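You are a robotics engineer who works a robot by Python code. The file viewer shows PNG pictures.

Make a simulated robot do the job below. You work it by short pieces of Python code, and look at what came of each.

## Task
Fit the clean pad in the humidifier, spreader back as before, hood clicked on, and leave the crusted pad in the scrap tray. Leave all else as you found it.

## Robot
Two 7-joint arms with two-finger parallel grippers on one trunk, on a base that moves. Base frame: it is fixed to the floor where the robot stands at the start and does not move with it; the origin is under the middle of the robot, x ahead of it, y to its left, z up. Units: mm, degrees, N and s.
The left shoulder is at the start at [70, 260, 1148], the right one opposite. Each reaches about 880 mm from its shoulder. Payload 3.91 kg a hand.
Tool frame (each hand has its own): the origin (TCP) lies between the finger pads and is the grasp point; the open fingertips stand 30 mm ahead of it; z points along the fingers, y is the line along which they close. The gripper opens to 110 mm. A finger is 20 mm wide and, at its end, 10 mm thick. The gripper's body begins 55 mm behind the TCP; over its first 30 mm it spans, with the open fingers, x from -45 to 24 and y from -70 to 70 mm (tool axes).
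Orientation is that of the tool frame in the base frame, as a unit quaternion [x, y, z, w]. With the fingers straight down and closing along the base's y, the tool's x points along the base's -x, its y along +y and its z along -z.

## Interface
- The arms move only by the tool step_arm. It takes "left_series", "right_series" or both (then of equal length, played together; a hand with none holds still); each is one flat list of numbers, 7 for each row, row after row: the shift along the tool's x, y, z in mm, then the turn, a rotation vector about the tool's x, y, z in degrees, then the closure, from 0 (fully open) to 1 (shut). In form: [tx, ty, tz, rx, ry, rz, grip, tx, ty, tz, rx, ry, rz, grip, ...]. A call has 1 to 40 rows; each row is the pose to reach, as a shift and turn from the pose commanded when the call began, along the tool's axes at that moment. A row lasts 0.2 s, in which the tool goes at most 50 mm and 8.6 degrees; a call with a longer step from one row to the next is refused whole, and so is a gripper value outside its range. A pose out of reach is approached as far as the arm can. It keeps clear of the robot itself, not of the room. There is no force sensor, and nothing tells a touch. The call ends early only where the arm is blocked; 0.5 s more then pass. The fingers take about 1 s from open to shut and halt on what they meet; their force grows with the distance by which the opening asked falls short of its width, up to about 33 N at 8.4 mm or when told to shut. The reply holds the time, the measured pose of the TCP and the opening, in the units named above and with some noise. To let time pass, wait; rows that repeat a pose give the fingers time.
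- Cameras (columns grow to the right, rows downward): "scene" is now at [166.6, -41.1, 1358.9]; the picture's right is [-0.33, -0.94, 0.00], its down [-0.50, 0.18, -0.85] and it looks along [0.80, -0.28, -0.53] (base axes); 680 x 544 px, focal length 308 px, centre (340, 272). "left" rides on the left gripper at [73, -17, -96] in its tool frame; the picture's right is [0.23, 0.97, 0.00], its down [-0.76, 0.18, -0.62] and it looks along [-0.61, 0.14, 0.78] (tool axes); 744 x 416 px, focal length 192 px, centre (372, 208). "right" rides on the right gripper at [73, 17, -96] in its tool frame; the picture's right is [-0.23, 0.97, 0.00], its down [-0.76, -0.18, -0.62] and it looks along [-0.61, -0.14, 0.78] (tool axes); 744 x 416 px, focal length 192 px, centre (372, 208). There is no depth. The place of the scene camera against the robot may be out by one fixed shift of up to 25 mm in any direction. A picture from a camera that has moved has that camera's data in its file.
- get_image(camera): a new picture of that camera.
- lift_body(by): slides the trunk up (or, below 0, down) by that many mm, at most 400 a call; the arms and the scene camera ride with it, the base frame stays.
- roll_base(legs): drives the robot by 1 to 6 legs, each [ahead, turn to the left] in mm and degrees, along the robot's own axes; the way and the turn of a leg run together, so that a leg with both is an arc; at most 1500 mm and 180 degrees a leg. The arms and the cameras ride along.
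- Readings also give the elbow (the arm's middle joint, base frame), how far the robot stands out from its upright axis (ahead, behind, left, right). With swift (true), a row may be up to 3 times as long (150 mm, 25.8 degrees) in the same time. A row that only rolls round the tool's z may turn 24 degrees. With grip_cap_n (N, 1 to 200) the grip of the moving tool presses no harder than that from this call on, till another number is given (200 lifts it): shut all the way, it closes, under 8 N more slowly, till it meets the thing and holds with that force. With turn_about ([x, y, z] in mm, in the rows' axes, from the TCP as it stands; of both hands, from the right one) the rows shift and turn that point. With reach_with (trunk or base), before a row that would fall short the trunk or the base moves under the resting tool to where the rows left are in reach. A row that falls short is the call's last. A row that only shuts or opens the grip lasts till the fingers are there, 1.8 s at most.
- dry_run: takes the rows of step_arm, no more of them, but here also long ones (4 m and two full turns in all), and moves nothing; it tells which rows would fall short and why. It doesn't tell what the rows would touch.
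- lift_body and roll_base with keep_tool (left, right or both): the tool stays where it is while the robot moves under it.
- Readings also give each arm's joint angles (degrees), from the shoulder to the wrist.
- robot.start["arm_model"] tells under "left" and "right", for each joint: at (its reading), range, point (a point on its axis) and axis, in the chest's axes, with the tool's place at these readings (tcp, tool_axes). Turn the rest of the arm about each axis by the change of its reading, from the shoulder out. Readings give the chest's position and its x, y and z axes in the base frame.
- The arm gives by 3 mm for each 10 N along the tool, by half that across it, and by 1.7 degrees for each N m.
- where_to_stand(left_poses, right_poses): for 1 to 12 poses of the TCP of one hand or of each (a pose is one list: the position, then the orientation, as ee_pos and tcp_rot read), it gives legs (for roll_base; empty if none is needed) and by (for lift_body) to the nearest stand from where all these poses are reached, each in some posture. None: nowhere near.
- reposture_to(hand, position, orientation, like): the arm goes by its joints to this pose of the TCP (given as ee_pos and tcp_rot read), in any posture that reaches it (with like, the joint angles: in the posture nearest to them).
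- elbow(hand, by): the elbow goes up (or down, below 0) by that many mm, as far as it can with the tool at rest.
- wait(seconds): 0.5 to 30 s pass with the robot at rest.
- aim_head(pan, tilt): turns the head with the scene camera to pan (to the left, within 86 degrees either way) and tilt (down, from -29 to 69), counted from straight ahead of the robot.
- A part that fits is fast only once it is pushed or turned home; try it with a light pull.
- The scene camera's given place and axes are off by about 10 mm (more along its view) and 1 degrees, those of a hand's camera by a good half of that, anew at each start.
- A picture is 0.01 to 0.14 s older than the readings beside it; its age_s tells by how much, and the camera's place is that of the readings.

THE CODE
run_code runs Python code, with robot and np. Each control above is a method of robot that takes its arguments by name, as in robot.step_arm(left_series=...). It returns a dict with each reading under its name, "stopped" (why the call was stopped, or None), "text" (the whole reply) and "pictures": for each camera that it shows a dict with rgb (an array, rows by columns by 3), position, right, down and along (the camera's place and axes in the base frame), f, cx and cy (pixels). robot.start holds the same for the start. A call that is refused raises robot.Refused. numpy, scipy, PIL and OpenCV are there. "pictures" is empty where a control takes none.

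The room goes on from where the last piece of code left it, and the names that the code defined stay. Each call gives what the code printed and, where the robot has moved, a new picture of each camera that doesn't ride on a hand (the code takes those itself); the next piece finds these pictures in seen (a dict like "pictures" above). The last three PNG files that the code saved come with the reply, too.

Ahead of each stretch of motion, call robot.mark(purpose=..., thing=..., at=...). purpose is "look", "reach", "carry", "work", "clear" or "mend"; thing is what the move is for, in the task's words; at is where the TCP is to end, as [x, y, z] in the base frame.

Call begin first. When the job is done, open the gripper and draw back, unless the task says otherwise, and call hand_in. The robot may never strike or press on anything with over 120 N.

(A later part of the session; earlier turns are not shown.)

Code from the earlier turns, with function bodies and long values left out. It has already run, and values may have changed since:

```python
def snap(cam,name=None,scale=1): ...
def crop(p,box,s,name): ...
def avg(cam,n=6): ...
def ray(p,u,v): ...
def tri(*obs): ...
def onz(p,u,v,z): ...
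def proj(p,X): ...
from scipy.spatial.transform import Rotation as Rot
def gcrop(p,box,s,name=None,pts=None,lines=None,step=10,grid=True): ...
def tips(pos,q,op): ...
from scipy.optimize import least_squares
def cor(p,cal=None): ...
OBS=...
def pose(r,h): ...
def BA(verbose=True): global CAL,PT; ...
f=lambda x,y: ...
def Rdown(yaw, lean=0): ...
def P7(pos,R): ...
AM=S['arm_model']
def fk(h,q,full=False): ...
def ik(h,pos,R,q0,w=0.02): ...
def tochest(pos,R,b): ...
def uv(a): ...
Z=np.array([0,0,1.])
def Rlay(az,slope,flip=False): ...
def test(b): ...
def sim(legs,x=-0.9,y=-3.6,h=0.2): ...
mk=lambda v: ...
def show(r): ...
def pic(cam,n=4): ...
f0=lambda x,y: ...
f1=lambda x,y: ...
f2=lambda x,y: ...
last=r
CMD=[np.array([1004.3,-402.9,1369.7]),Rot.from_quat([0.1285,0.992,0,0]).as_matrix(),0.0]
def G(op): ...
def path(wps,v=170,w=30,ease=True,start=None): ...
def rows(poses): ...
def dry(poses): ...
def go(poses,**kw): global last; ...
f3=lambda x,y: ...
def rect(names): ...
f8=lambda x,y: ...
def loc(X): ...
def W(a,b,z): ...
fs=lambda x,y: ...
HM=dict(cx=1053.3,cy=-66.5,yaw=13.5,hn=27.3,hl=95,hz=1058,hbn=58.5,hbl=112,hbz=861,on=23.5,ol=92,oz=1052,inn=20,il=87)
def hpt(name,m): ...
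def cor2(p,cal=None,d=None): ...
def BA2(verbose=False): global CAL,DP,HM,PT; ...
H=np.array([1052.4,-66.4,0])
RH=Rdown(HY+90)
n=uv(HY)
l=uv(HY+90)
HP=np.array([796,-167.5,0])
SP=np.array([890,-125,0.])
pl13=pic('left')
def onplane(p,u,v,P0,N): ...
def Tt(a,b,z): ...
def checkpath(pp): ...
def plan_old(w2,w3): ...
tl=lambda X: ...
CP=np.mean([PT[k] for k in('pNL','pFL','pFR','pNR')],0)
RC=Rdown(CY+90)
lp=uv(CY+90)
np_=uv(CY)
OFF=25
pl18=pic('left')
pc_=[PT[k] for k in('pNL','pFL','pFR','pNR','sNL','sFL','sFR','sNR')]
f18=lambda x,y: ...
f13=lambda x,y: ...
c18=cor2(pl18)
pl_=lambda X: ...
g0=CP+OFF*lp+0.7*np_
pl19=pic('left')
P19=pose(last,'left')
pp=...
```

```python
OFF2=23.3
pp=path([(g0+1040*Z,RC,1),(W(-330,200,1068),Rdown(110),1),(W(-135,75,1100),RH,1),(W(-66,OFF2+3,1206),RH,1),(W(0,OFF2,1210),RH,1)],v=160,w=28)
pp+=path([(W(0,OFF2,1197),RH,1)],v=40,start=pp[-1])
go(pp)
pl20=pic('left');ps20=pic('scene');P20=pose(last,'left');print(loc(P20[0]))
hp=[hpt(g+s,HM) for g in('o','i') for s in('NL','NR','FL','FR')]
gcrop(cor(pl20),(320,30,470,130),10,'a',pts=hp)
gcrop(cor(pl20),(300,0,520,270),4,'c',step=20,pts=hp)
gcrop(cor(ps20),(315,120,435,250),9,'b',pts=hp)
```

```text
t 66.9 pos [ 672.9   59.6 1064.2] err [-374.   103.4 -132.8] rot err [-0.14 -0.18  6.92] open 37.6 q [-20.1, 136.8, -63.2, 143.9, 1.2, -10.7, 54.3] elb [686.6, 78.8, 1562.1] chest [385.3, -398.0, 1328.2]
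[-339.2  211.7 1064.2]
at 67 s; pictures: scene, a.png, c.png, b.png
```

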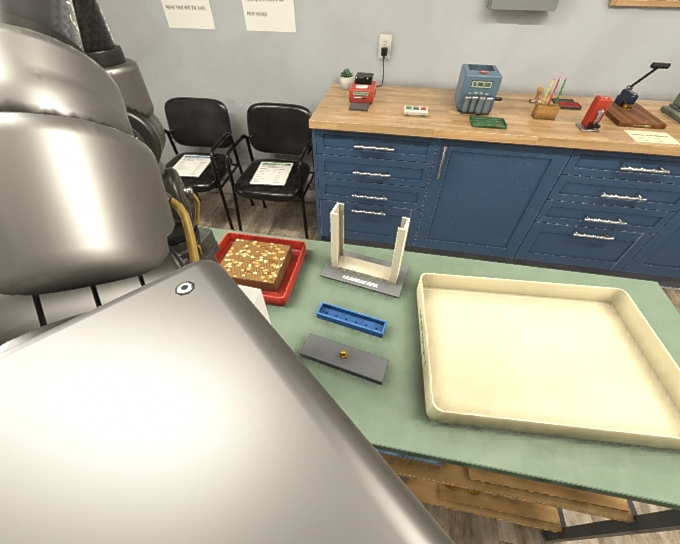

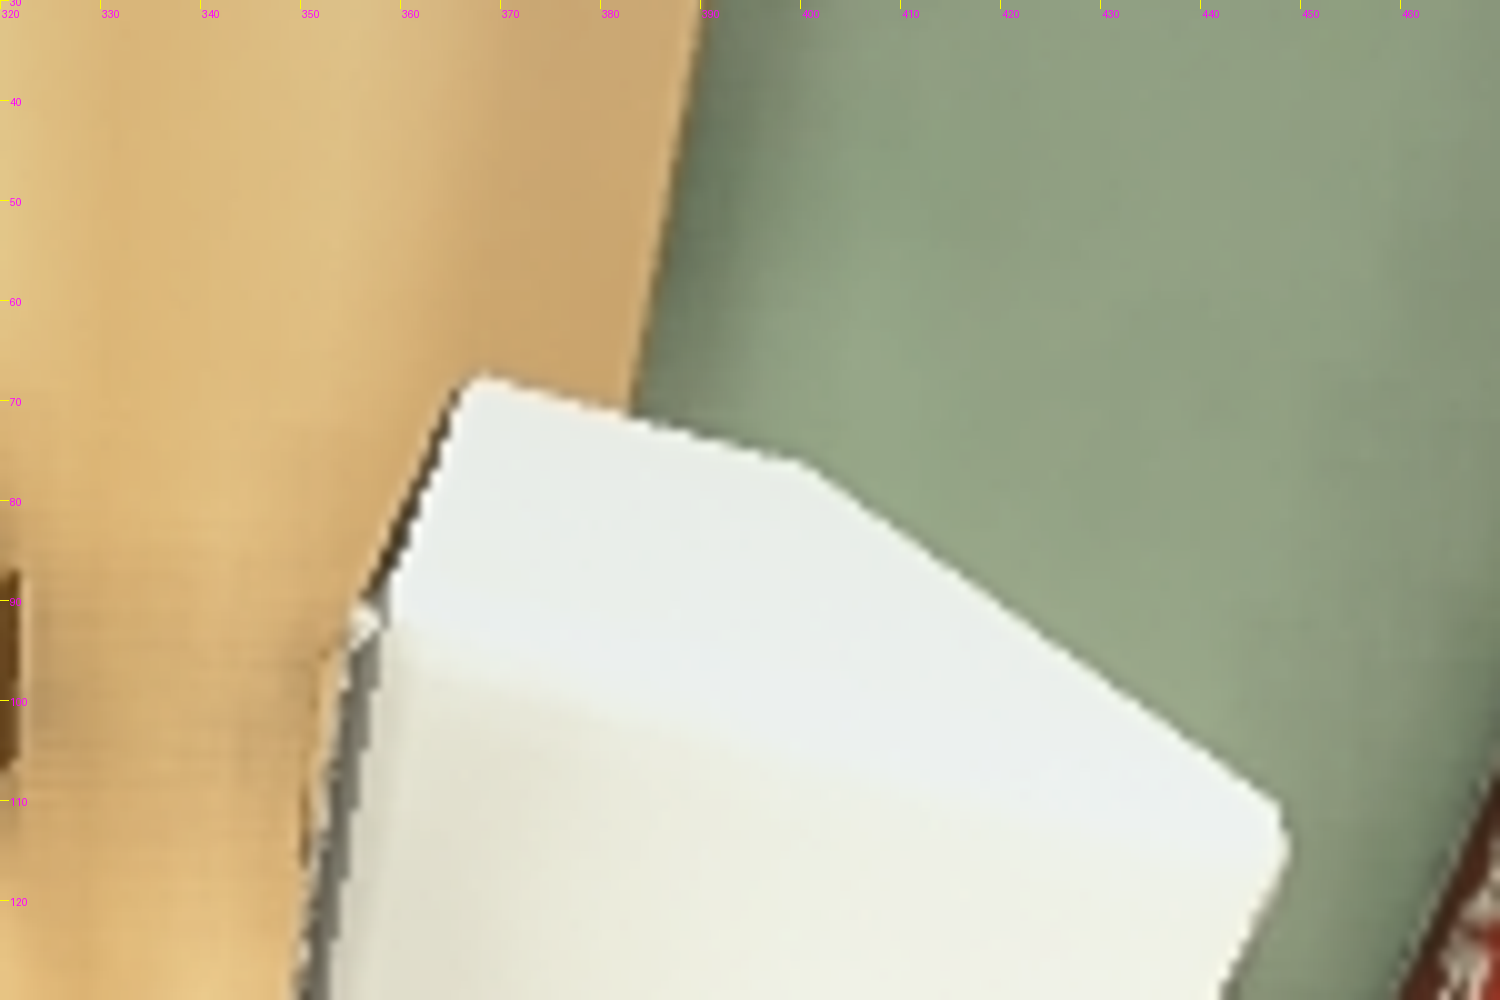

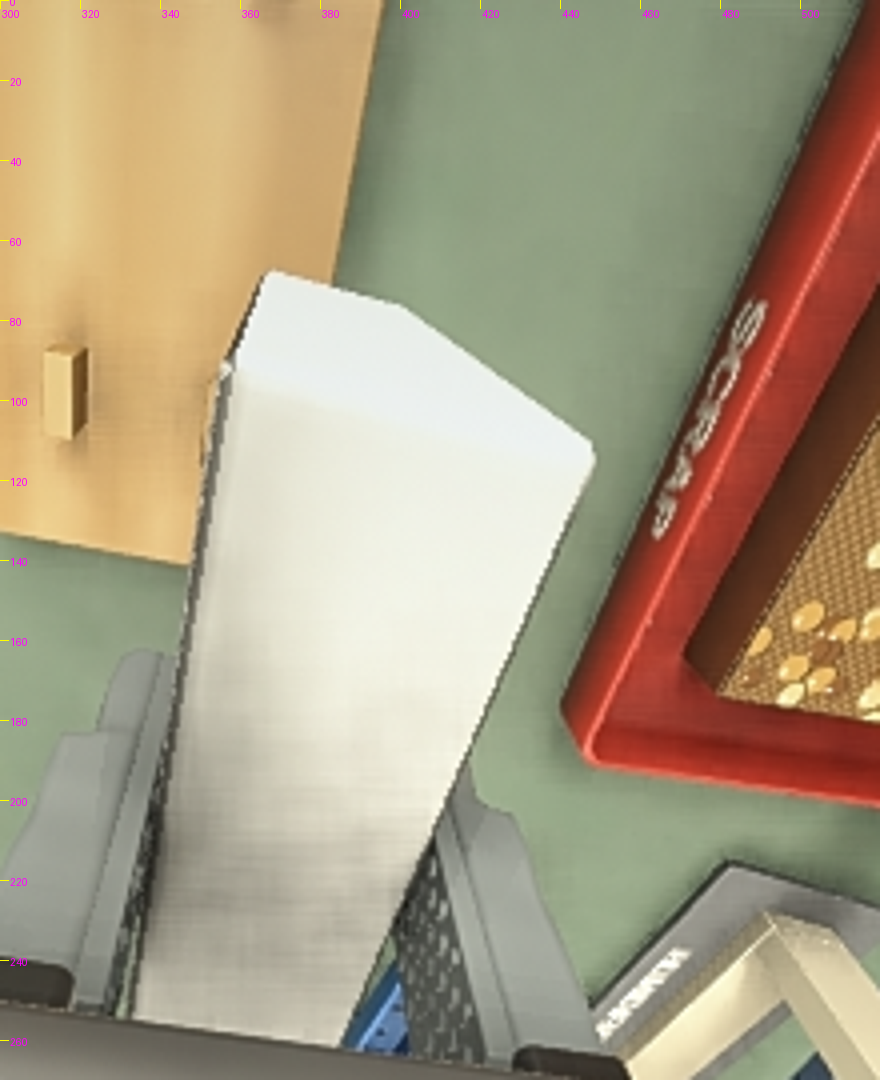

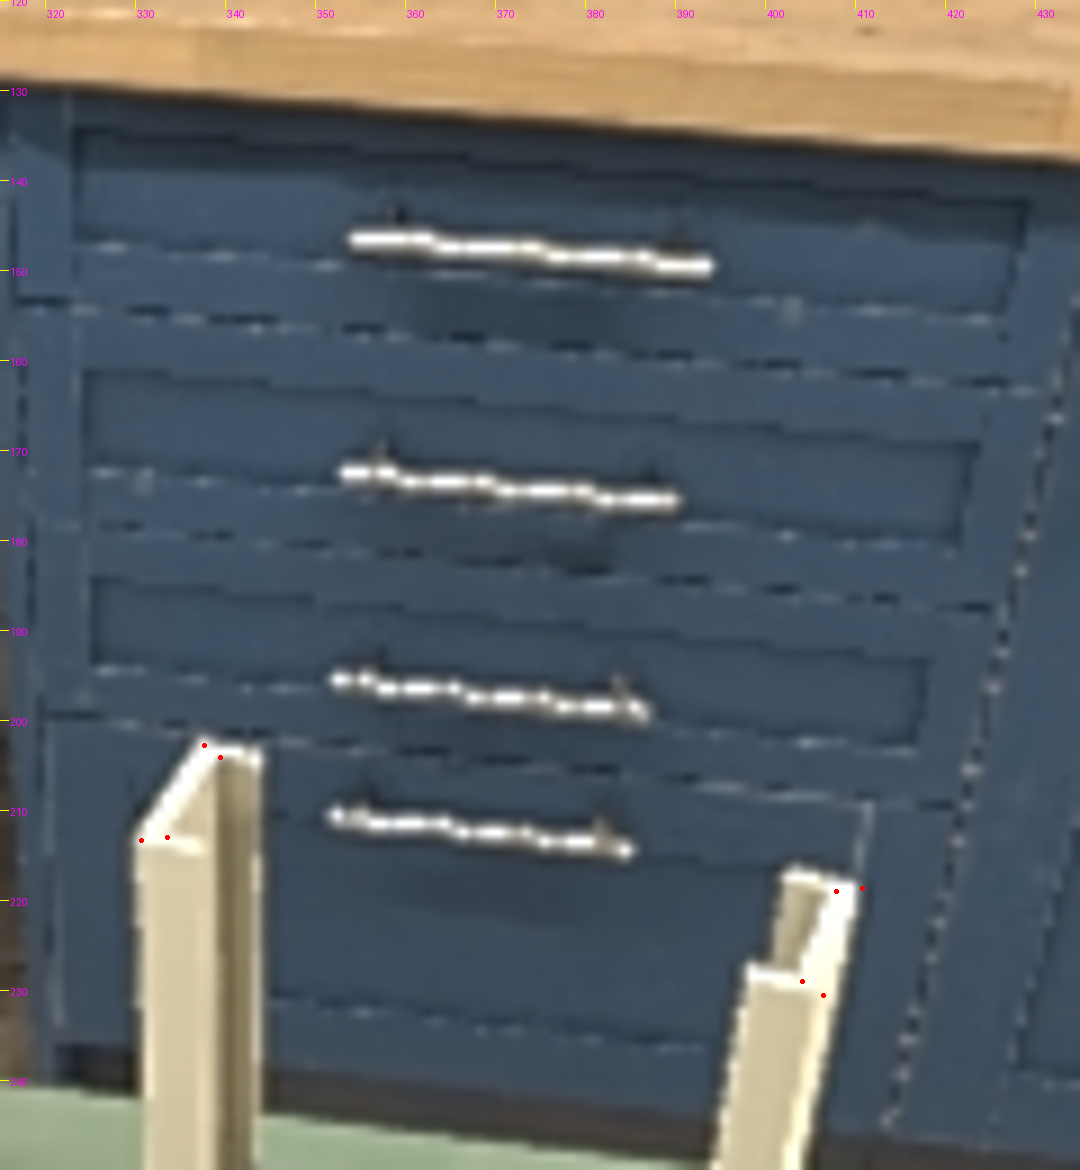

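```python
print(last['text'])
o,R=pose(last,'left');CMD[:]=[o.copy(),R,1.0]
def go(poses,**kw):
    global last
    r=robot.dry_run(left_series=rows(poses[:40]))
    if 'every row' not in r['text']: raise Exception(r['text'])
    last=robot.step_arm(left_series=rows(poses),**kw)
    o,R=pose(last,'left')
    if last['stopped'] or np.linalg.norm(o-poses[-1][0])>15:
        print('STOPPED',last['text']);raise Exception('short')
    CMD[:]=[np.array(poses[-1][0]),poses[-1][1],poses[-1][2]]
    print('t',last['clock'],'loc',loc(o),'err',np.round([(o-CMD[0])@n,(o-CMD[0])@l,(o-CMD[0])[2]],1),'rot err nlz',(np.array([n,l,Z])@Rot.from_matrix(R@CMD[1].T).as_rotvec(degrees=True)).round(2),'open',last['left_opening'],'q',last['left_joint angles'],'elb',last['left_elbow'])
    return last
for wps in ([(W(-240,165,1060),Rdown(107),1),(W(-135,75,1085),RH,1),(W(-66,OFF2+3,1206),RH,1),(W(0,OFF2,1210),RH,1)],
            [(W(-240,165,1055),Rdown(107),1),(W(-100,50,1065),RH,1),(W(-60,OFF2+3,1206),RH,1),(W(0,OFF2,1210),RH,1)]):
    pp=path(wps,v=160,w=28);pp+=path([(W(0,OFF2,1197),RH,1)],v=40,start=pp[-1])
    print(len(pp),robot.dry_run(left_series=rows(pp+[(W(0,OFF2,1012),RH,1)]))['text'])
checkpath(pp)
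```

```text
clock: 66.9
left_ee_pos: [672.9, 59.6, 1064.2]
left_tcp_rot: [0.57, 0.822, 0.0, 0.002]
left_opening: 37.6
left_joint angles: [-20.1, 136.8, -63.2, 143.9, 1.2, -10.7, 54.3]
left_elbow: [686.6, 78.8, 1562.1]
left hand out of reach, approached as far as the arm can: row 7 (row 7: joint 4 at its end (1 is at the shoulder); short by 13.0 mm and 0.0 degrees)
right_ee_pos: [837.5, -837.9, 1337.6]
right_tcp_rot: [0.128, 0.992, 0.0, 0.0]
right_opening: 110.0
right_joint angles: [138.6, 25.1, -129.7, 81.6, -83.8, 44.3, 133.3]
right_elbow: [590.7, -866.0, 1582.6]
left joints allow a turn about the tool's z of: [230.0, -120.0]
trunk travel left (down, up): [-838.0, 102.0]
robot x, y, heading: [382.6, -397.4, -14.8]
stands out: [605.0, 284.0, 617.0, 482.0]
chest position: [385.3, -398.0, 1328.2]
chest axes: [[0.9667, -0.2559, -0.0001], [0.2559, 0.9667, -0.0004], [0.0002, 0.0004, 1.0]]
head pan, tilt: [50.1, 45.9]
22 every row is in reach
23 every row is in reach
[-242.  -45. 1064.] [-19. 136. -61. 143.  -2. -10.  56.] 0.0 elb [-228.  -24. 1564.] w5 [-231.  -37. 1330.] w6 [-242.  -44. 1253.] padBR [-306.  127.  924.]
[-229.  -53. 1062.] [-19. 136. -56. 142.  -6.  -9.  59.] 0.0 elb [-226.  -23. 1561.] w5 [-219.  -47. 1328.] w6 [-229.  -52. 1252.] padBR [-292.  121.  922.]
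[-207.  -67. 1059.] [-20. 135. -49. 139. -10.  -7.  63.] 0.0 elb [-220.  -26. 1556.] w5 [-199.  -63. 1326.] w6 [-207.  -67. 1249.] padBR [-270.  111.  919.]
[-182.  -85. 1056.] [-22. 134. -41. 136. -15.  -4.  67.] 0.0 elb [-211.  -31. 1549.] w5 [-177.  -84. 1323.] w6 [-182.  -85. 1246.] padBR [-244.   97.  916.]
[-158. -105. 1055.] [-24. 133. -33. 132. -19.  -1.  69.] 0.0 elb [-202.  -36. 1542.] w5 [-156. -104. 1323.] w6 [-158. -105. 1245.] padBR [-218.   82.  915.]
[-134. -127. 1055.] [-27. 133. -25. 129. -24.   2.  72.] 0.0 elb [-192.  -44. 1534.] w5 [-136. -128. 1323.] w6 [-134. -127. 1245.] padBR [-191.   64.  915.]
[-110. -154. 1056.] [-31. 133. -17. 125. -27.   5.  75.] 0.0 elb [-181.  -57. 1526.] w5 [-117. -155. 1323.] w6 [-110. -154. 1246.] padBR [-164.   41.  916.]
[ -87. -183. 1058.] [-35. 133.  -9. 120. -30.   8.  76.] 0.0 elb [-169.  -73. 1518.] w5 [ -98. -184. 1324.] w6 [ -87. -183. 1248.] padBR [-137.   16.  918.]
[ -66. -210. 1060.] [-39. 134.  -2. 116. -33.  11.  77.] 0.0 elb [-159.  -88. 1510.] w5 [ -82. -211. 1326.] w6 [ -66. -210. 1250.] padBR [-113.   -7.  920.]
[ -49. -231. 1062.] [-43. 134.   4. 112. -36.  14.  77.] 0.0 elb [-151. -101. 1502.] w5 [ -68. -232. 1328.] w6 [ -49. -231. 1252.] padBR [-94. -25. 922.]
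[ -37. -244. 1066.] [-45. 135.   8. 109. -39.  16.  76.] 0.0 elb [-147. -107. 1497.] w5 [ -58. -246. 1331.] w6 [ -37. -244. 1256.] padBR [-80. -36. 926.]
[ -29. -253. 1088.] [-43. 135.  11. 107. -43.  19.  76.] 0.0 elb [-151. -105. 1503.] w5 [ -54. -255. 1352.] w6 [ -29. -253. 1278.] padBR [-71. -43. 948.]
[ -24. -259. 1127.] [-39. 135.  13. 106. -48.  23.  74.] 0.0 elb [-161. -100. 1519.] w5 [ -54. -262. 1389.] w6 [ -24. -259. 1317.] padBR [-65. -48. 988.]
[ -18. -264. 1169.] [-36. 136.  16. 103. -53.  28.  72.] 0.0 elb [-172.  -98. 1535.] w5 [ -55. -269. 1427.] w6 [ -18. -264. 1359.] padBR [ -58.  -53. 1029.]
[ -10. -270. 1199.] [-34. 137.  18. 100. -57.  32.  70.] 0.0 elb [-177. -102. 1544.] w5 [ -51. -277. 1455.] w6 [ -10. -270. 1389.] padBR [ -49.  -57. 1059.]
[   6. -276. 1207.] [-36. 138.  20.  95. -59.  34.  67.] 0.0 elb [-173. -113. 1541.] w5 [ -37. -286. 1462.] w6 [   6. -276. 1397.] padBR [ -33.  -60. 1068.]
[  31. -282. 1209.] [-40. 140.  21.  87. -61.  37.  62.] 0.0 elb [-163. -131. 1534.] w5 [ -13. -296. 1461.] w6 [  31. -281. 1399.] padBR [  -7.  -61. 1069.]
[  49. -285. 1210.] [-43. 141.  22.  81. -62.  39.  59.] 0.0 elb [-157. -145. 1526.] w5 [   4. -303. 1460.] w6 [  49. -285. 1400.] padBR [  12.  -62. 1070.]
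[  55. -286. 1210.] [-45. 141.  23.  79. -63.  39.  57.] 0.0 elb [-154. -150. 1522.] w5 [  10. -305. 1460.] w6 [  55. -286. 1400.] padBR [  18.  -62. 1070.]
[  55. -286. 1208.] [-45. 141.  24.  79. -64.  39.  57.] 0.0 elb [-152. -148. 1520.] w5 [  11. -305. 1459.] w6 [  55. -286. 1398.] padBR [  18.  -62. 1068.]
[  55. -286. 1204.] [-46. 140.  25.  79. -64.  38.  57.] 0.0 elb [-150. -147. 1516.] w5 [  12. -305. 1455.] w6 [  55. -286. 1393.] padBR [  18.  -62. 1064.]
[  55. -286. 1199.] [-46. 140.  26.  79. -64.  37.  57.] 0.0 elb [-149. -146. 1513.] w5 [  12. -304. 1450.] w6 [  55. -286. 1389.] padBR [  18.  -62. 1059.]
[  55. -286. 1197.] [-46. 139.  26.  79. -64.  37.  57.] 0.0 elb [-148. -145. 1511.] w5 [  12. -304. 1449.] w6 [  55. -286. 1387.] padBR [  18.  -62. 1057.]
at 67 s; pictures: scene
```

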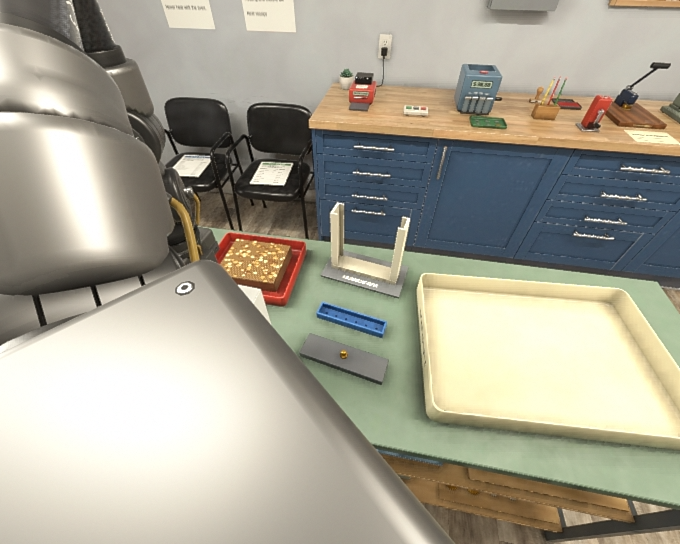

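```python
pp=path([(W(-240,165,1060),Rdown(107),1),(W(-130,70,1080),RH,1),(W(-66,OFF2+3,1206),RH,1),(W(0,OFF2,1210),RH,1)],v=160,w=28)
tail=[(W(0,OFF2,1012),RH,1),(W(0,OFF2,1100),RH,1),(W(-130,-10,1090),RH,1),(SP+884*Z,RH,1),(SP+1090*Z,RH,1),(H+1100*Z,RH,1),(H+1055*Z,RH,1),(H+1110*Z,RH,1),(W(-130,-10,1100),RH,1),(HP+880*Z,RH,1),(W(-130,-10,1100),RH,1),(H+1100*Z,RH,1),(H+1060*Z,RH,1)]
print(len(pp),robot.dry_run(left_series=rows(pp+tail))['text'])
```

```text
18 left hand would fall short: row 22, 23, 28, 29 (row 22: joint 1, 2 at its end (1 is at the shoulder); short by 58.0 mm and 0.0 degrees; another posture of the arm reaches the last pose; with reach_with the robot looks for a place from which the rows are in reach)
at 67 s; pictures: scene
```

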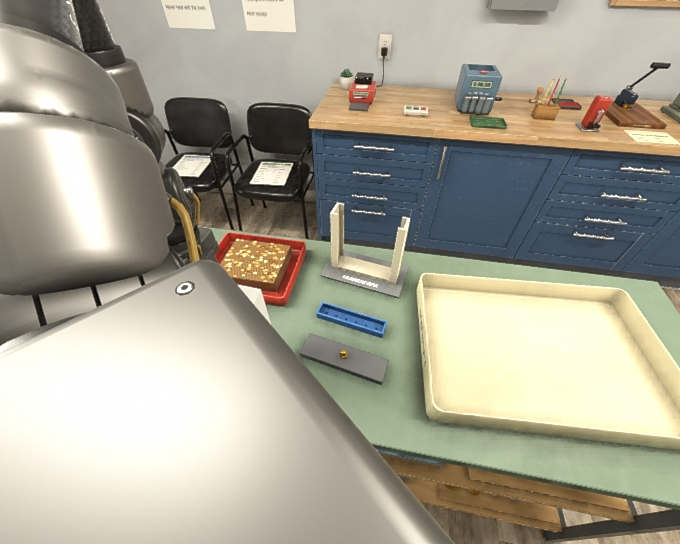

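```python
rg=np.array(AM['left']['range'])
def ikm(pos,R,q0):
    mid=rg.mean(1)
    def f(q):
        o,Rt=fk('left',q);m=np.minimum(q-rg[:,0],rg[:,1]-q)
        return np.r_[o-pos,Rot.from_matrix(Rt@R.T).as_rotvec(degrees=True)*5,0.002*(q-q0),0.05*np.maximum(0,25-m)]
    s=least_squares(f,np.clip(q0,rg[:,0]+.5,rg[:,1]-.5),bounds=(rg[:,0]+.1,rg[:,1]-.1),max_nfev=150)
    return s.x,np.linalg.norm(s.fun[:6]),np.minimum(s.x-rg[:,0],rg[:,1]-s.x).min()
for cz in (1328,1250,1200,1150):
    print(cz)
    for nm,P_ in [('hover',W(0,OFF2,1210)),('ins',W(0,OFF2,1012)),('above',H+1110*Z),('sp',H+1055*Z),('mid',W(-120,-10,1100)),('SP',SP+884*Z),('HPup',HP+1000*Z),('HP',HP+880*Z)]:
        pc,Rc=tochest(P_,RH,[384.5,-398,-14.8,cz]);q,e,m=ikm(pc,Rc,np.array([-45,138,20,90,-50,25,65.]))
        print('  ',nm,q.round(),round(e,1),'margin',round(m,1))
```

```text
1328
   hover [-45. 140.  24.  79. -64.  39.  57.] 0.0 margin 6.5
   ins [-66. 139.  21.  81. -39.  25.  68.] 0.0 margin 0.1
   above [-57. 138.  30.  81. -57.  29.  64.] 0.0 margin 8.8
   sp [-62. 139.  26.  82. -47.  27.  68.] 0.0 margin 3.7
   mid [-49. 130.  32. 113. -58.  14.  82.] 0.0 margin 16.8
   SP [-66. 147.   2. 116. -13.  -5.  90.] 56.0 margin 0.1
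   HPup [-64. 139.  28. 139. -45. -16. 109.] 0.0 margin 1.6
   HP [-66. 147.   5. 130. -14. -17.  94.] 76.0 margin 0.1
1250
   hover [-39. 147.  19.  72. -69.  50.  50.] 0.0 margin 0.1
   ins [-57. 137.  26.  82. -53.  28.  63.] 0.0 margin 8.6
   above [-49. 141.  28.  80. -63.  36.  60.] 0.0 margin 6.0
   sp [-55. 138.  31.  81. -60.  30.  62.] 0.0 margin 8.6
   mid [-38. 132.  32. 113. -64.  24.  81.] 0.0 margin 15.1
   SP [-66. 138.  21. 117. -36.  -4.  90.] 0.0 margin 0.1
   HPup [-47. 141.  24. 144. -44.  -5. 112.] 0.2 margin 0.1
   HP [-66. 147.  15. 135. -27. -19. 103.] 10.7 margin 0.1
1200
   hover [-39. 147.  26.  64. -84.  48.  38.] 9.3 margin 0.1
   ins [-53. 137.  28.  81. -60.  31.  60.] 0.0 margin 10.4
   above [-44. 144.  24.  77. -65.  43.  58.] 0.0 margin 2.6
   sp [-49. 141.  28.  80. -63.  36.  61.] 0.0 margin 6.3
   mid [-31. 135.  29. 111. -65.  31.  80.] 0.0 margin 12.0
   SP [-59. 134.  25. 121. -44.  -0.  91.] 0.0 margin 7.2
   HPup [-34. 147.  16. 144. -36.   5. 111.] 4.3 margin 0.1
   HP [-63. 139.  29. 139. -46. -15. 109.] 0.0 margin 2.9
1150
   hover [-33. 147.  25.  65. -84.  49.  39.] 33.1 margin 0.1
   ins [-47. 139.  26.  80. -63.  36.  58.] 0.0 margin 7.9
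   above [-42. 147.  27.  69. -75.  47.  49.] 0.0 margin 0.1
   sp [-44. 144.  25.  77. -65.  42.  58.] 0.0 margin 3.0
   mid [-26. 139.  27. 107. -67.  38.  76.] 0.0 margin 8.1
   SP [-52. 131.  29. 123. -52.   5.  92.] 0.0 margin 14.1
   HPup [-24. 147.  17. 144. -38.  15. 111.] 2.3 margin 0.1
   HP [-55. 136.  33. 143. -52.  -7. 113.] 0.0 margin 0.8
at 67 s; pictures: none, as the robot has not moved
```

```python
B=[384.8,-398,-14.8,1328.2];Zb=Rot.from_euler('z',B[2],degrees=True).as_matrix();Bo=np.array([B[0],B[1],B[3]])
def fkw(q):
    o,R,pts,ax=fk('left',q,True);return Zb@o+Bo,Zb@R,pts@Zb.T+Bo
qn=np.array(last['left_joint angles'])
padc=np.array([[x,y,z] for x in(61.7,-108.3) for y in(-18,18) for z in(-10,140)])
def simj(qa,qb,verbose=False):
    zmin=1e9;nmax=-1e9;tilt=0;dev=0;oa=fkw(qa)[0];ob=fkw(qb)[0]
    for s in np.linspace(0,1,11):
        o,R,pw=fkw(qa+(qb-qa)*s);C=o+padc@R.T
        zmin=min(zmin,C[:,2].min());nmax=max(nmax,((C-H)@n).max());tilt=max(tilt,np.degrees(np.arccos(-R[2,2])));dev=max(dev,np.linalg.norm(o-oa-(ob-oa)*s))
        if verbose: print(round(s,1),loc(o),'tilt',np.degrees(np.arccos(-R[2,2])).round(),'pad zmin',C[:,2].min().round(),'n max',((C-H)@n).max().round(),'elbow',pw[3].round())
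    return np.round([zmin,nmax,tilt,dev])
for tg in [(-200,100,1100),(-200,100,1150),(-150,60,1100),(-150,60,1150),(-130,23,1200),(-200,23,1200),(-200,0,1120),(-250,150,1100)]:
    pc,Rc=tochest(W(*tg),RH,B);seen_=[]
    for s0 in ([120,60,-130,110,-75,5,70],[80,70,-90,110,-70,0,70],[50,80,-70,110,-70,0,70]):
        q,e=ik('left',pc,Rc,np.array(s0,float),0.02)
        print(tg,q.round(),round(e,1),simj(qn,q))
```

```text
code42:11: RuntimeWarning: invalid value encountered in arccos
  zmin=min(zmin,C[:,2].min());nmax=max(nmax,((C-H)@n).max());tilt=max(tilt,np.degrees(np.arccos(-R[2,2])));dev=max(dev,np.linalg.norm(o-oa-(ob-oa)*s))
(-200, 100, 1100) [ 140.   78. -140.  130.  -84.    7.   76.] 0.1 [ 826. -182.   25.  141.]
(-200, 100, 1100) [ 140.   78. -140.  130.  -84.    7.   76.] 0.1 [ 826. -182.   25.  141.]
(-200, 100, 1100) [-21. 121.  -1. 130. -53.   8.  77.] 0.0 [ 908. -182.    4.   31.]
(-200, 100, 1150) [ 152.   73. -147.  130.  -84.   15.   78.] 9.3 [ 835. -180.   30.  163.]
(-200, 100, 1150) [ 152.   73. -147.  130.  -84.   15.   78.] 9.3 [ 835. -180.   30.  163.]
(-200, 100, 1150) [-12. 124.  -1. 131. -56.  16.  77.] 0.0 [ 917. -182.    5.   36.]
(-150, 60, 1100) [ 128.   68. -133.  119.  -78.    8.   75.] 0.0 [ 806. -132.   24.  154.]
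(-150, 60, 1100) [ 123.   70. -126.  119.  -81.    8.   75.] 0.0 [ 809. -132.   22.  147.]
(-150, 60, 1100) [ 120.   71. -121.  119.  -83.    7.   75.] 0.0 [ 812. -132.   21.  143.]
(-150, 60, 1150) [ 139.   66. -137.  119.  -81.   15.   75.] 0.0 [ 817. -132.   28.  170.]
(-150, 60, 1150) [ 136.   67. -133.  119.  -83.   15.   75.] 0.0 [ 819. -132.   27.  164.]
(-150, 60, 1150) [ 135.   68. -131.  119.  -84.   15.   75.] 0.0 [ 819. -132.   26.  163.]
(-130, 23, 1200) [ 142.   57. -137.  114.  -79.   23.   76.] 0.0 [ 814. -112.   32.  193.]
(-130, 23, 1200) [ 140.   58. -134.  113.  -82.   22.   76.] 0.0 [ 815. -112.   31.  189.]
(-130, 23, 1200) [ 138.   59. -131.  113.  -83.   22.   75.] 0.0 [ 816. -112.   30.  187.]
(-200, 23, 1200) [ 147.   61. -135.  131.  -80.   23.   90.] 0.0 [ 849. -182.   37.  172.]
(-200, 23, 1200) [ 145.   62. -131.  131.  -82.   23.   90.] 0.0 [ 850. -182.   35.  167.]
(-200, 23, 1200) [ 143.   63. -128.  131.  -84.   23.   90.] 0.0 [ 851. -182.   35.  164.]
(-200, 0, 1120) [ 129.   61. -129.  132.  -75.   10.   94.] 0.0 [ 830. -182.   32.  153.]
(-200, 0, 1120) [ 124.   62. -123.  132.  -78.   10.   94.] 0.0 [ 832. -182.   31.  146.]
(-200, 0, 1120) [ 121.   63. -119.  132.  -81.   10.   94.] 0.0 [ 833. -182.   29.  142.]
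(-250, 150, 1100) [ 143.   80. -147.  137.  -84.    4.   82.] 47.9 [ 830. -220.   26.  142.]
(-250, 150, 1100) [ 10. 108. -20. 138. -70.   6.  72.] 0.1 [ 908. -232.    6.   35.]
(-250, 150, 1100) [  7. 111. -20. 138. -67.   5.  72.] 0.0 [ 909. -232.    5.   33.]
at 67 s; pictures: none, as the robot has not moved
```

```python
def devs(qa,qb,N=6):
    oa,Ra,_=fkw(qa);ob,Rb,_=fkw(qb);r=[]
    for s in np.linspace(0,1,N+1)[1:-1]:
        o,R,_=fkw(qa+(qb-qa)*s);r+=list((o-oa-(ob-oa)*s)*0.5)+list(R[:2,2]*140)
    return r
tgt=W(-110,45,1110)
def cost(x):
    q1,q2=x[:7],x[7:]
    o1,R1,_=fkw(q1);o2,R2,_=fkw(q2)
    m=np.r_[np.minimum(q1-rg[:,0],rg[:,1]-q1),np.minimum(q2-rg[:,0],rg[:,1]-q2)]
    return np.r_[devs(qn,q1),devs(q1,q2),5*(o2-tgt),20*Rot.from_matrix(R2@RH.T).as_rotvec(degrees=True),3*Rot.from_matrix(R1@Rdown(106).T).as_rotvec(degrees=True),0.15*(o1-W(-220,140,1085)),2*max(0,1075-o1[2]),5*np.maximum(0,5-m)]
s=least_squares(cost,np.array([30,100,-35,125,-70,0,70,120,62,-125,108,-75,8,70.]))
qa,qb=s.x[:7],s.x[7:];print(qa.round(),qb.round(),s.cost)
print(simj(qn,qa,True));print(simj(qa,qb,True))
```

```text
[ 74. 113. -79. 139. -82.  -2.  57.] [ 117.   66. -118.  109.  -84.    9.   69.] 2132.006211883025
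0.0 [-341.4  211.8 1064.8] tilt 0.0 pad zmin 925.0 n max -310.0 elbow [ 688.   80. 1565.]
0.1 [-343.1  220.8 1068.1] tilt 1.0 pad zmin 928.0 n max -309.0 elbow [ 649.  101. 1567.]
0.2 [-344.8  227.6 1069. ] tilt 1.0 pad zmin 928.0 n max -310.0 elbow [ 612.  121. 1561.]
0.3 [-345.9  232.3 1068.1] tilt 1.0 pad zmin 927.0 n max -310.0 elbow [ 578.  140. 1547.]
0.4 [-345.8  235.  1065.9] tilt 2.0 pad zmin 924.0 n max -310.0 elbow [ 549.  157. 1528.]
0.5 [-343.8  236.1 1063.4] tilt 2.0 pad zmin 922.0 n max -308.0 elbow [ 525.  172. 1505.]
0.6 [-339.7  236.  1061.3] tilt 2.0 pad zmin 919.0 n max -305.0 elbow [ 508.  185. 1478.]
0.7 [-333.3  235.2 1060.4] tilt 2.0 pad zmin 918.0 n max -300.0 elbow [ 496.  195. 1449.]
0.8 [-324.6  234.3 1061.4] tilt 2.0 pad zmin 920.0 n max -293.0 elbow [ 491.  203. 1420.]
0.9 [-313.8  233.7 1065.1] tilt 2.0 pad zmin 924.0 n max -283.0 elbow [ 492.  209. 1392.]
1.0 [-301.3  234.1 1072.1] tilt 3.0 pad zmin 930.0 n max -271.0 elbow [ 499.  213. 1366.]
[ 918. -271.    3.   27.]
0.0 [-301.3  234.1 1072.1] tilt 3.0 pad zmin 930.0 n max -271.0 elbow [ 499.  213. 1366.]
0.1 [-282.2  212.3 1061.4] tilt 3.0 pad zmin 919.0 n max -255.0 elbow [ 527.  215. 1350.]
0.2 [-263.1  190.2 1053.9] tilt 4.0 pad zmin 910.0 n max -240.0 elbow [ 557.  213. 1337.]
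0.3 [-243.9  168.1 1049.7] tilt 6.0 pad zmin 904.0 n max -223.0 elbow [ 588.  209. 1329.]
0.4 [-224.7  146.6 1048.6] tilt 7.0 pad zmin 902.0 n max -204.0 elbow [ 618.  202. 1326.]
0.5 [-205.6  125.9 1050.6] tilt 7.0 pad zmin 904.0 n max -186.0 elbow [ 648.  193. 1327.]
0.6 [-186.4  106.4 1055.8] tilt 7.0 pad zmin 909.0 n max -168.0 elbow [ 677.  181. 1333.]
0.7 [-167.3   88.4 1064.2] tilt 6.0 pad zmin 918.0 n max -148.0 elbow [ 703.  167. 1343.]
0.8 [-148.1   72.  1075.8] tilt 5.0 pad zmin 931.0 n max -129.0 elbow [ 728.  152. 1357.]
0.9 [-129.    57.5 1090.7] tilt 3.0 pad zmin 948.0 n max -110.0 elbow [ 749.  134. 1375.]
1.0 [-110.    44.8 1109.2] tilt 0.0 pad zmin 969.0 n max -92.0 elbow [ 766.  116. 1396.]
[902. -92.   7.  42.]
at 67 s; pictures: none, as the robot has not moved
```

```python
tgt=W(-115,40,1105)
def cost(x):
    q1,q2=x[:7],x[7:]
    o1,R1,_=fkw(q1);o2,R2,_=fkw(q2)
    m=np.r_[np.minimum(q1-rg[:,0],rg[:,1]-q1),np.minimum(q2-rg[:,0],rg[:,1]-q2)]
    return np.r_[devs(qn,q1),devs(q1,q2),5*(o2-tgt),20*Rot.from_matrix(R2@RH.T).as_rotvec(degrees=True),3*Rot.from_matrix(R1@Rdown(106).T).as_rotvec(degrees=True),0.25*(o1-W(-240,160,1075)),2*max(0,1065-o1[2]),12*np.maximum(0,7-m)]
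s=least_squares(cost,np.r_[qa,qb])
qa,qb=s.x[:7],s.x[7:];print(qa.round(),qb.round(),s.cost)
print(simj(qn,qa,True));print(simj(qa,qb,True))
```

```text
[ 70. 110. -79. 137. -78.  -4.  58.] [ 122.   64. -127.  111.  -78.   10.   72.] 2795.1296476652374
0.0 [-341.4  211.8 1064.8] tilt 0.0 pad zmin 925.0 n max -310.0 elbow [ 688.   80. 1565.]
0.1 [-342.2  221.  1066. ] tilt 1.0 pad zmin 925.0 n max -308.0 elbow [ 651.  102. 1565.]
0.2 [-342.8  227.6 1064.9] tilt 1.0 pad zmin 924.0 n max -306.0 elbow [ 616.  123. 1557.]
0.3 [-342.5  231.8 1062. ] tilt 2.0 pad zmin 921.0 n max -305.0 elbow [ 585.  142. 1543.]
0.4 [-340.7  233.7 1058.1] tilt 2.0 pad zmin 916.0 n max -302.0 elbow [ 558.  159. 1523.]
0.5 [-336.8  233.6 1054. ] tilt 2.0 pad zmin 912.0 n max -299.0 elbow [ 537.  174. 1499.]
0.6 [-330.7  231.9 1050.6] tilt 3.0 pad zmin 908.0 n max -294.0 elbow [ 522.  187. 1473.]
0.7 [-322.   229.3 1048.8] tilt 3.0 pad zmin 906.0 n max -286.0 elbow [ 513.  197. 1445.]
0.8 [-310.9  226.3 1049.3] tilt 3.0 pad zmin 907.0 n max -277.0 elbow [ 511.  205. 1417.]
0.9 [-297.5  223.5 1053. ] tilt 3.0 pad zmin 911.0 n max -264.0 elbow [ 514.  210. 1391.]
1.0 [-282.3  221.4 1060.3] tilt 4.0 pad zmin 919.0 n max -250.0 elbow [ 522.  213. 1368.]
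[ 906. -250.    4.   31.]
0.0 [-282.3  221.4 1060.3] tilt 4.0 pad zmin 919.0 n max -250.0 elbow [ 522.  213. 1368.]
0.1 [-267.6  196.4 1048. ] tilt 4.0 pad zmin 904.0 n max -239.0 elbow [ 548.  214. 1349.]
0.2 [-252.5  171.4 1039.5] tilt 6.0 pad zmin 894.0 n max -229.0 elbow [ 576.  211. 1336.]
0.3 [-237.   147.2 1034.9] tilt 7.0 pad zmin 888.0 n max -216.0 elbow [ 605.  205. 1327.]
0.4 [-221.1  124.5 1034. ] tilt 8.0 pad zmin 886.0 n max -201.0 elbow [ 635.  197. 1324.]
0.5 [-204.8  103.6 1036.6] tilt 9.0 pad zmin 888.0 n max -186.0 elbow [ 663.  187. 1327.]
0.6 [-188.    85.1 1042.8] tilt 8.0 pad zmin 895.0 n max -169.0 elbow [ 690.  175. 1334.]
0.7 [-170.6   69.3 1052.4] tilt 7.0 pad zmin 906.0 n max -151.0 elbow [ 715.  160. 1347.]
0.8 [-152.6   56.4 1065.7] tilt 5.0 pad zmin 920.0 n max -133.0 elbow [ 736.  145. 1365.]
0.9 [-134.    46.5 1082.8] tilt 3.0 pad zmin 940.0 n max -115.0 elbow [ 753.  128. 1387.]
1.0 [-115.    39.8 1104. ] tilt 0.0 pad zmin 964.0 n max -96.0 elbow [ 766.  111. 1412.]
[886. -96.   9.  53.]
at 67 s; pictures: none, as the robot has not moved
```

```python
oa,Ra,_=fkw(qa);ob,Rb,_=fkw(qb)
def ortho(R): U,_,Vt=np.linalg.svd(R);return U@Vt
robot.mark(purpose='mend',thing='clean pad',at=[float(x) for x in (ob+90*Z).round()])
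last=robot.lift_body(by=90);show(last)
dz=last['chest position'][2]-1328.2
last=robot.reposture_to(hand='left',position=[float(x) for x in oa+dz*Z],orientation=[float(x) for x in Rot.from_matrix(ortho(Ra)).as_quat()],like=[float(x) for x in qa]);print(last['text'])
q1_=np.array(last['left_joint angles']);print(simj(q1_,qb))
```

```text
{'stopped': None, 'clock': 68.7, 'left_ee_pos': [670.9, 59.3, 1153.7], 'left_tcp_rot': [0.571, 0.821, 0.0, 0.002], 'left_opening': 37.6, 'left_joint angles': [-20.0, 136.9, -63.3, 143.9, 1.1, -10.7, 54.2], 'left_elbow': [688.0, 80.4, 1653.8], 'robot x, y, heading': [382.6, -397.5, -14.8], 'chest position': [385.7, -397.3, 1416.9]}
clock: 72.0
left_ee_pos: [725.8, 83.9, 1149.4]
left_tcp_rot: [0.602, 0.798, 0.028, 0.023]
left_opening: 37.6
left_joint angles: [65.9, 110.4, -77.1, 136.8, -75.0, -5.0, 57.7]
left_elbow: [525.7, 210.4, 1467.2]
right_ee_pos: [837.0, -836.9, 1427.8]
right_tcp_rot: [0.129, 0.992, 0.0, 0.0]
right_opening: 110.0
right_joint angles: [138.5, 25.2, -129.7, 81.8, -83.7, 44.2, 133.5]
right_elbow: [592.4, -865.7, 1670.3]
trunk travel left (down, up): [-928.0, 12.0]
robot x, y, heading: [382.6, -397.5, -14.8]
stands out: [605.0, 284.0, 696.0, 483.0]
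chest position: [384.2, -397.5, 1419.2]
chest axes: [[0.9667, -0.256, 0.0], [0.256, 0.9667, -0.0002], [0.0, 0.0002, 1.0]]
head pan, tilt: [50.1, 45.9]
[880. -96.   9.  58.]
at 72 s; pictures: scene
```

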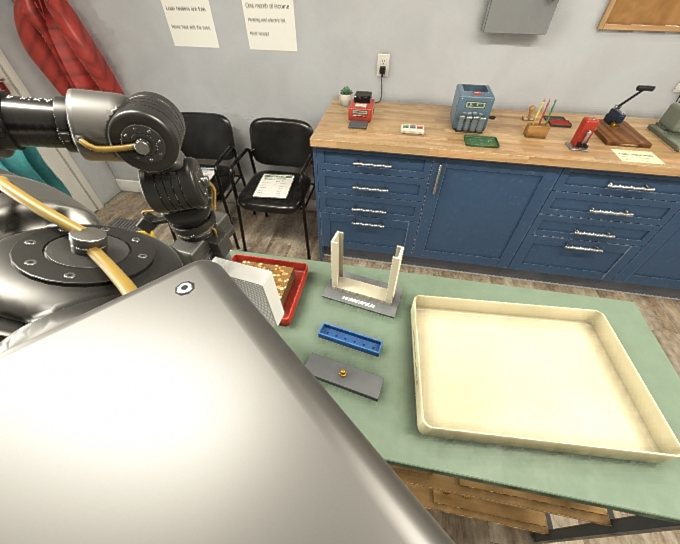

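```python
last=robot.reposture_to(hand='left',position=[float(x) for x in W(-115,40,1195)],orientation=[float(x) for x in Rot.from_matrix(RH).as_quat()],like=[float(x) for x in qb]);show(last)
o,R=pose(last,'left');print(loc(o),Rot.from_matrix(R@RH.T).as_rotvec(degrees=True))
CMD[:]=[W(-115,40,1195),RH,1.0]
pp=path([(W(-55,OFF2+4,1208),RH,1),(W(0,OFF2,1210),RH,1)],v=120,w=28);pp+=path([(W(0,OFF2,1197),RH,1)],v=40,start=pp[-1])
print(len(pp),robot.dry_run(left_series=rows(pp+tail))['text'])
pl21=pic('left');gcrop(pl21,(300,0,520,270),4,'c',step=20)
```

```text
{'stopped': None, 'clock': 74.7, 'left_ee_pos': [931.8, -54.9, 1194.7], 'left_tcp_rot': [0.618, 0.786, 0.002, 0.001], 'left_opening': 37.6, 'left_joint angles': [123.6, 63.7, -129.0, 110.9, -77.1, 10.1, 71.8], 'left_elbow': [764.6, 109.6, 1506.2], 'robot x, y, heading': [382.6, -397.5, -14.8], 'chest position': [384.9, -398.6, 1418.5]}
[-114.5   39.5 1194.7] [ 0.10925587 -0.23181341  0.04692472]
12 every row is in reach
at 75 s; pictures: scene, c.png
```

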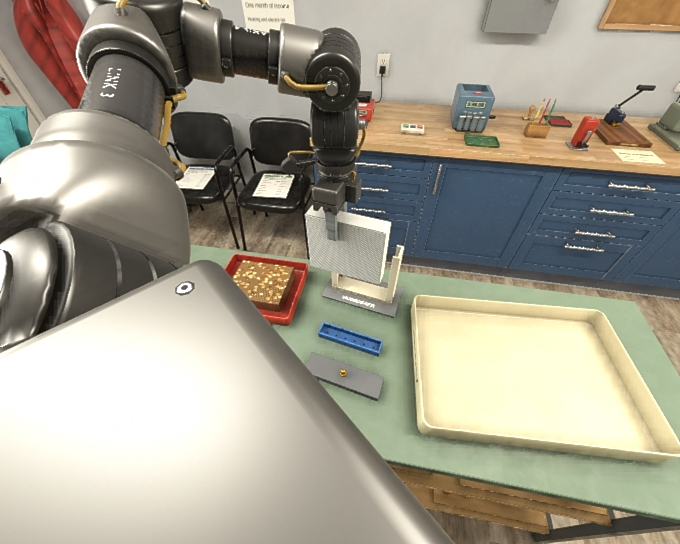

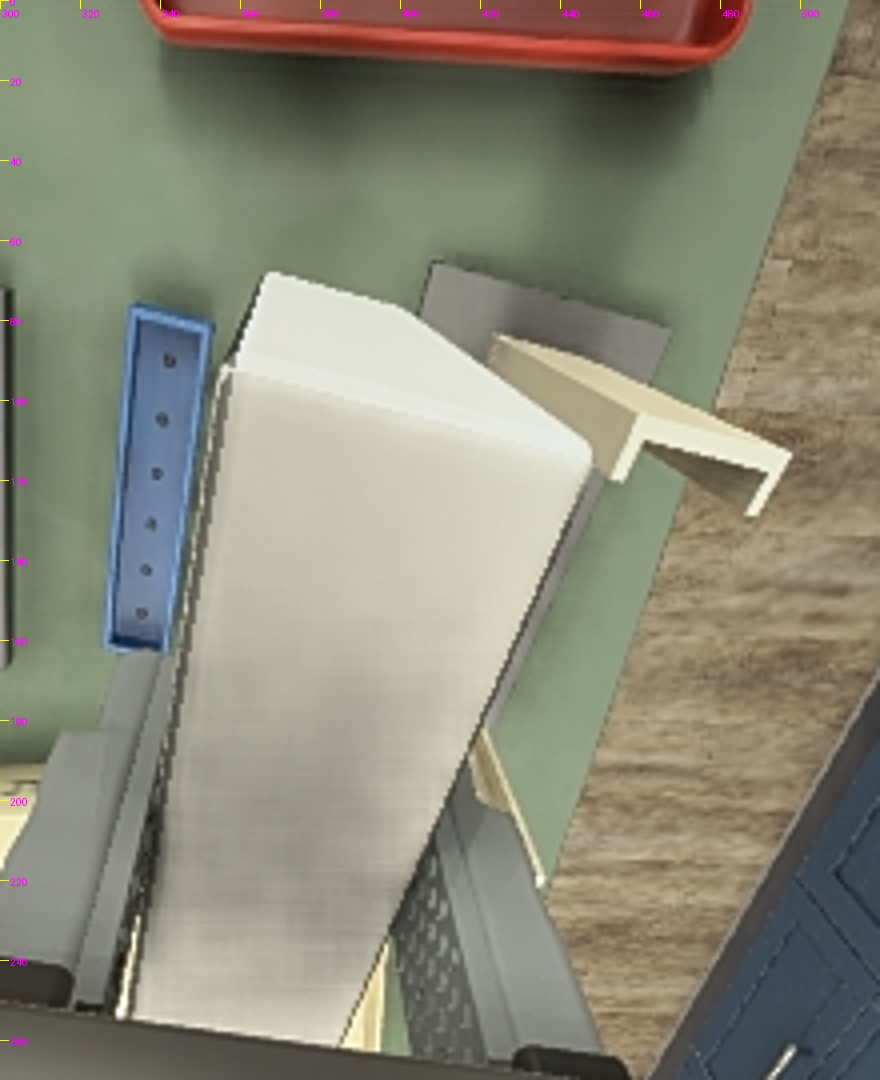

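```python
robot.mark(purpose='carry',thing='clean pad',at=[float(x) for x in W(0,OFF2,1012).round()])
pp=path([(W(-55,OFF2+4,1206),RH,1),(W(0,OFF2,1207),RH,1)],v=120,w=28);pp+=path([(W(0,OFF2,1196),RH,1)],v=40,start=pp[-1])
go(pp)
pl22=pic('left');ps22=pic('scene');P22=pose(last,'left')
gcrop(cor(pl22),(340,40,440,115),14,'a',pts=hp)
gcrop(cor(pl22),(300,0,520,270),4,'c',step=20,pts=hp)
gcrop(cor(ps22),(315,150,425,280),9,'b',pts=hp)
```

```text
t 77.4 loc [   1.    22.8 1195.5] err [ 1.  -0.5 -0.5] rot err nlz [ 0.07 -0.09  0.05] open 37.6 q [115.4, 50.0, -130.7, 77.9, -72.9, 19.8, 53.5] elb [821.1, 41.7, 1512.2]
at 77 s; pictures: scene, a.png, c.png, b.png
```

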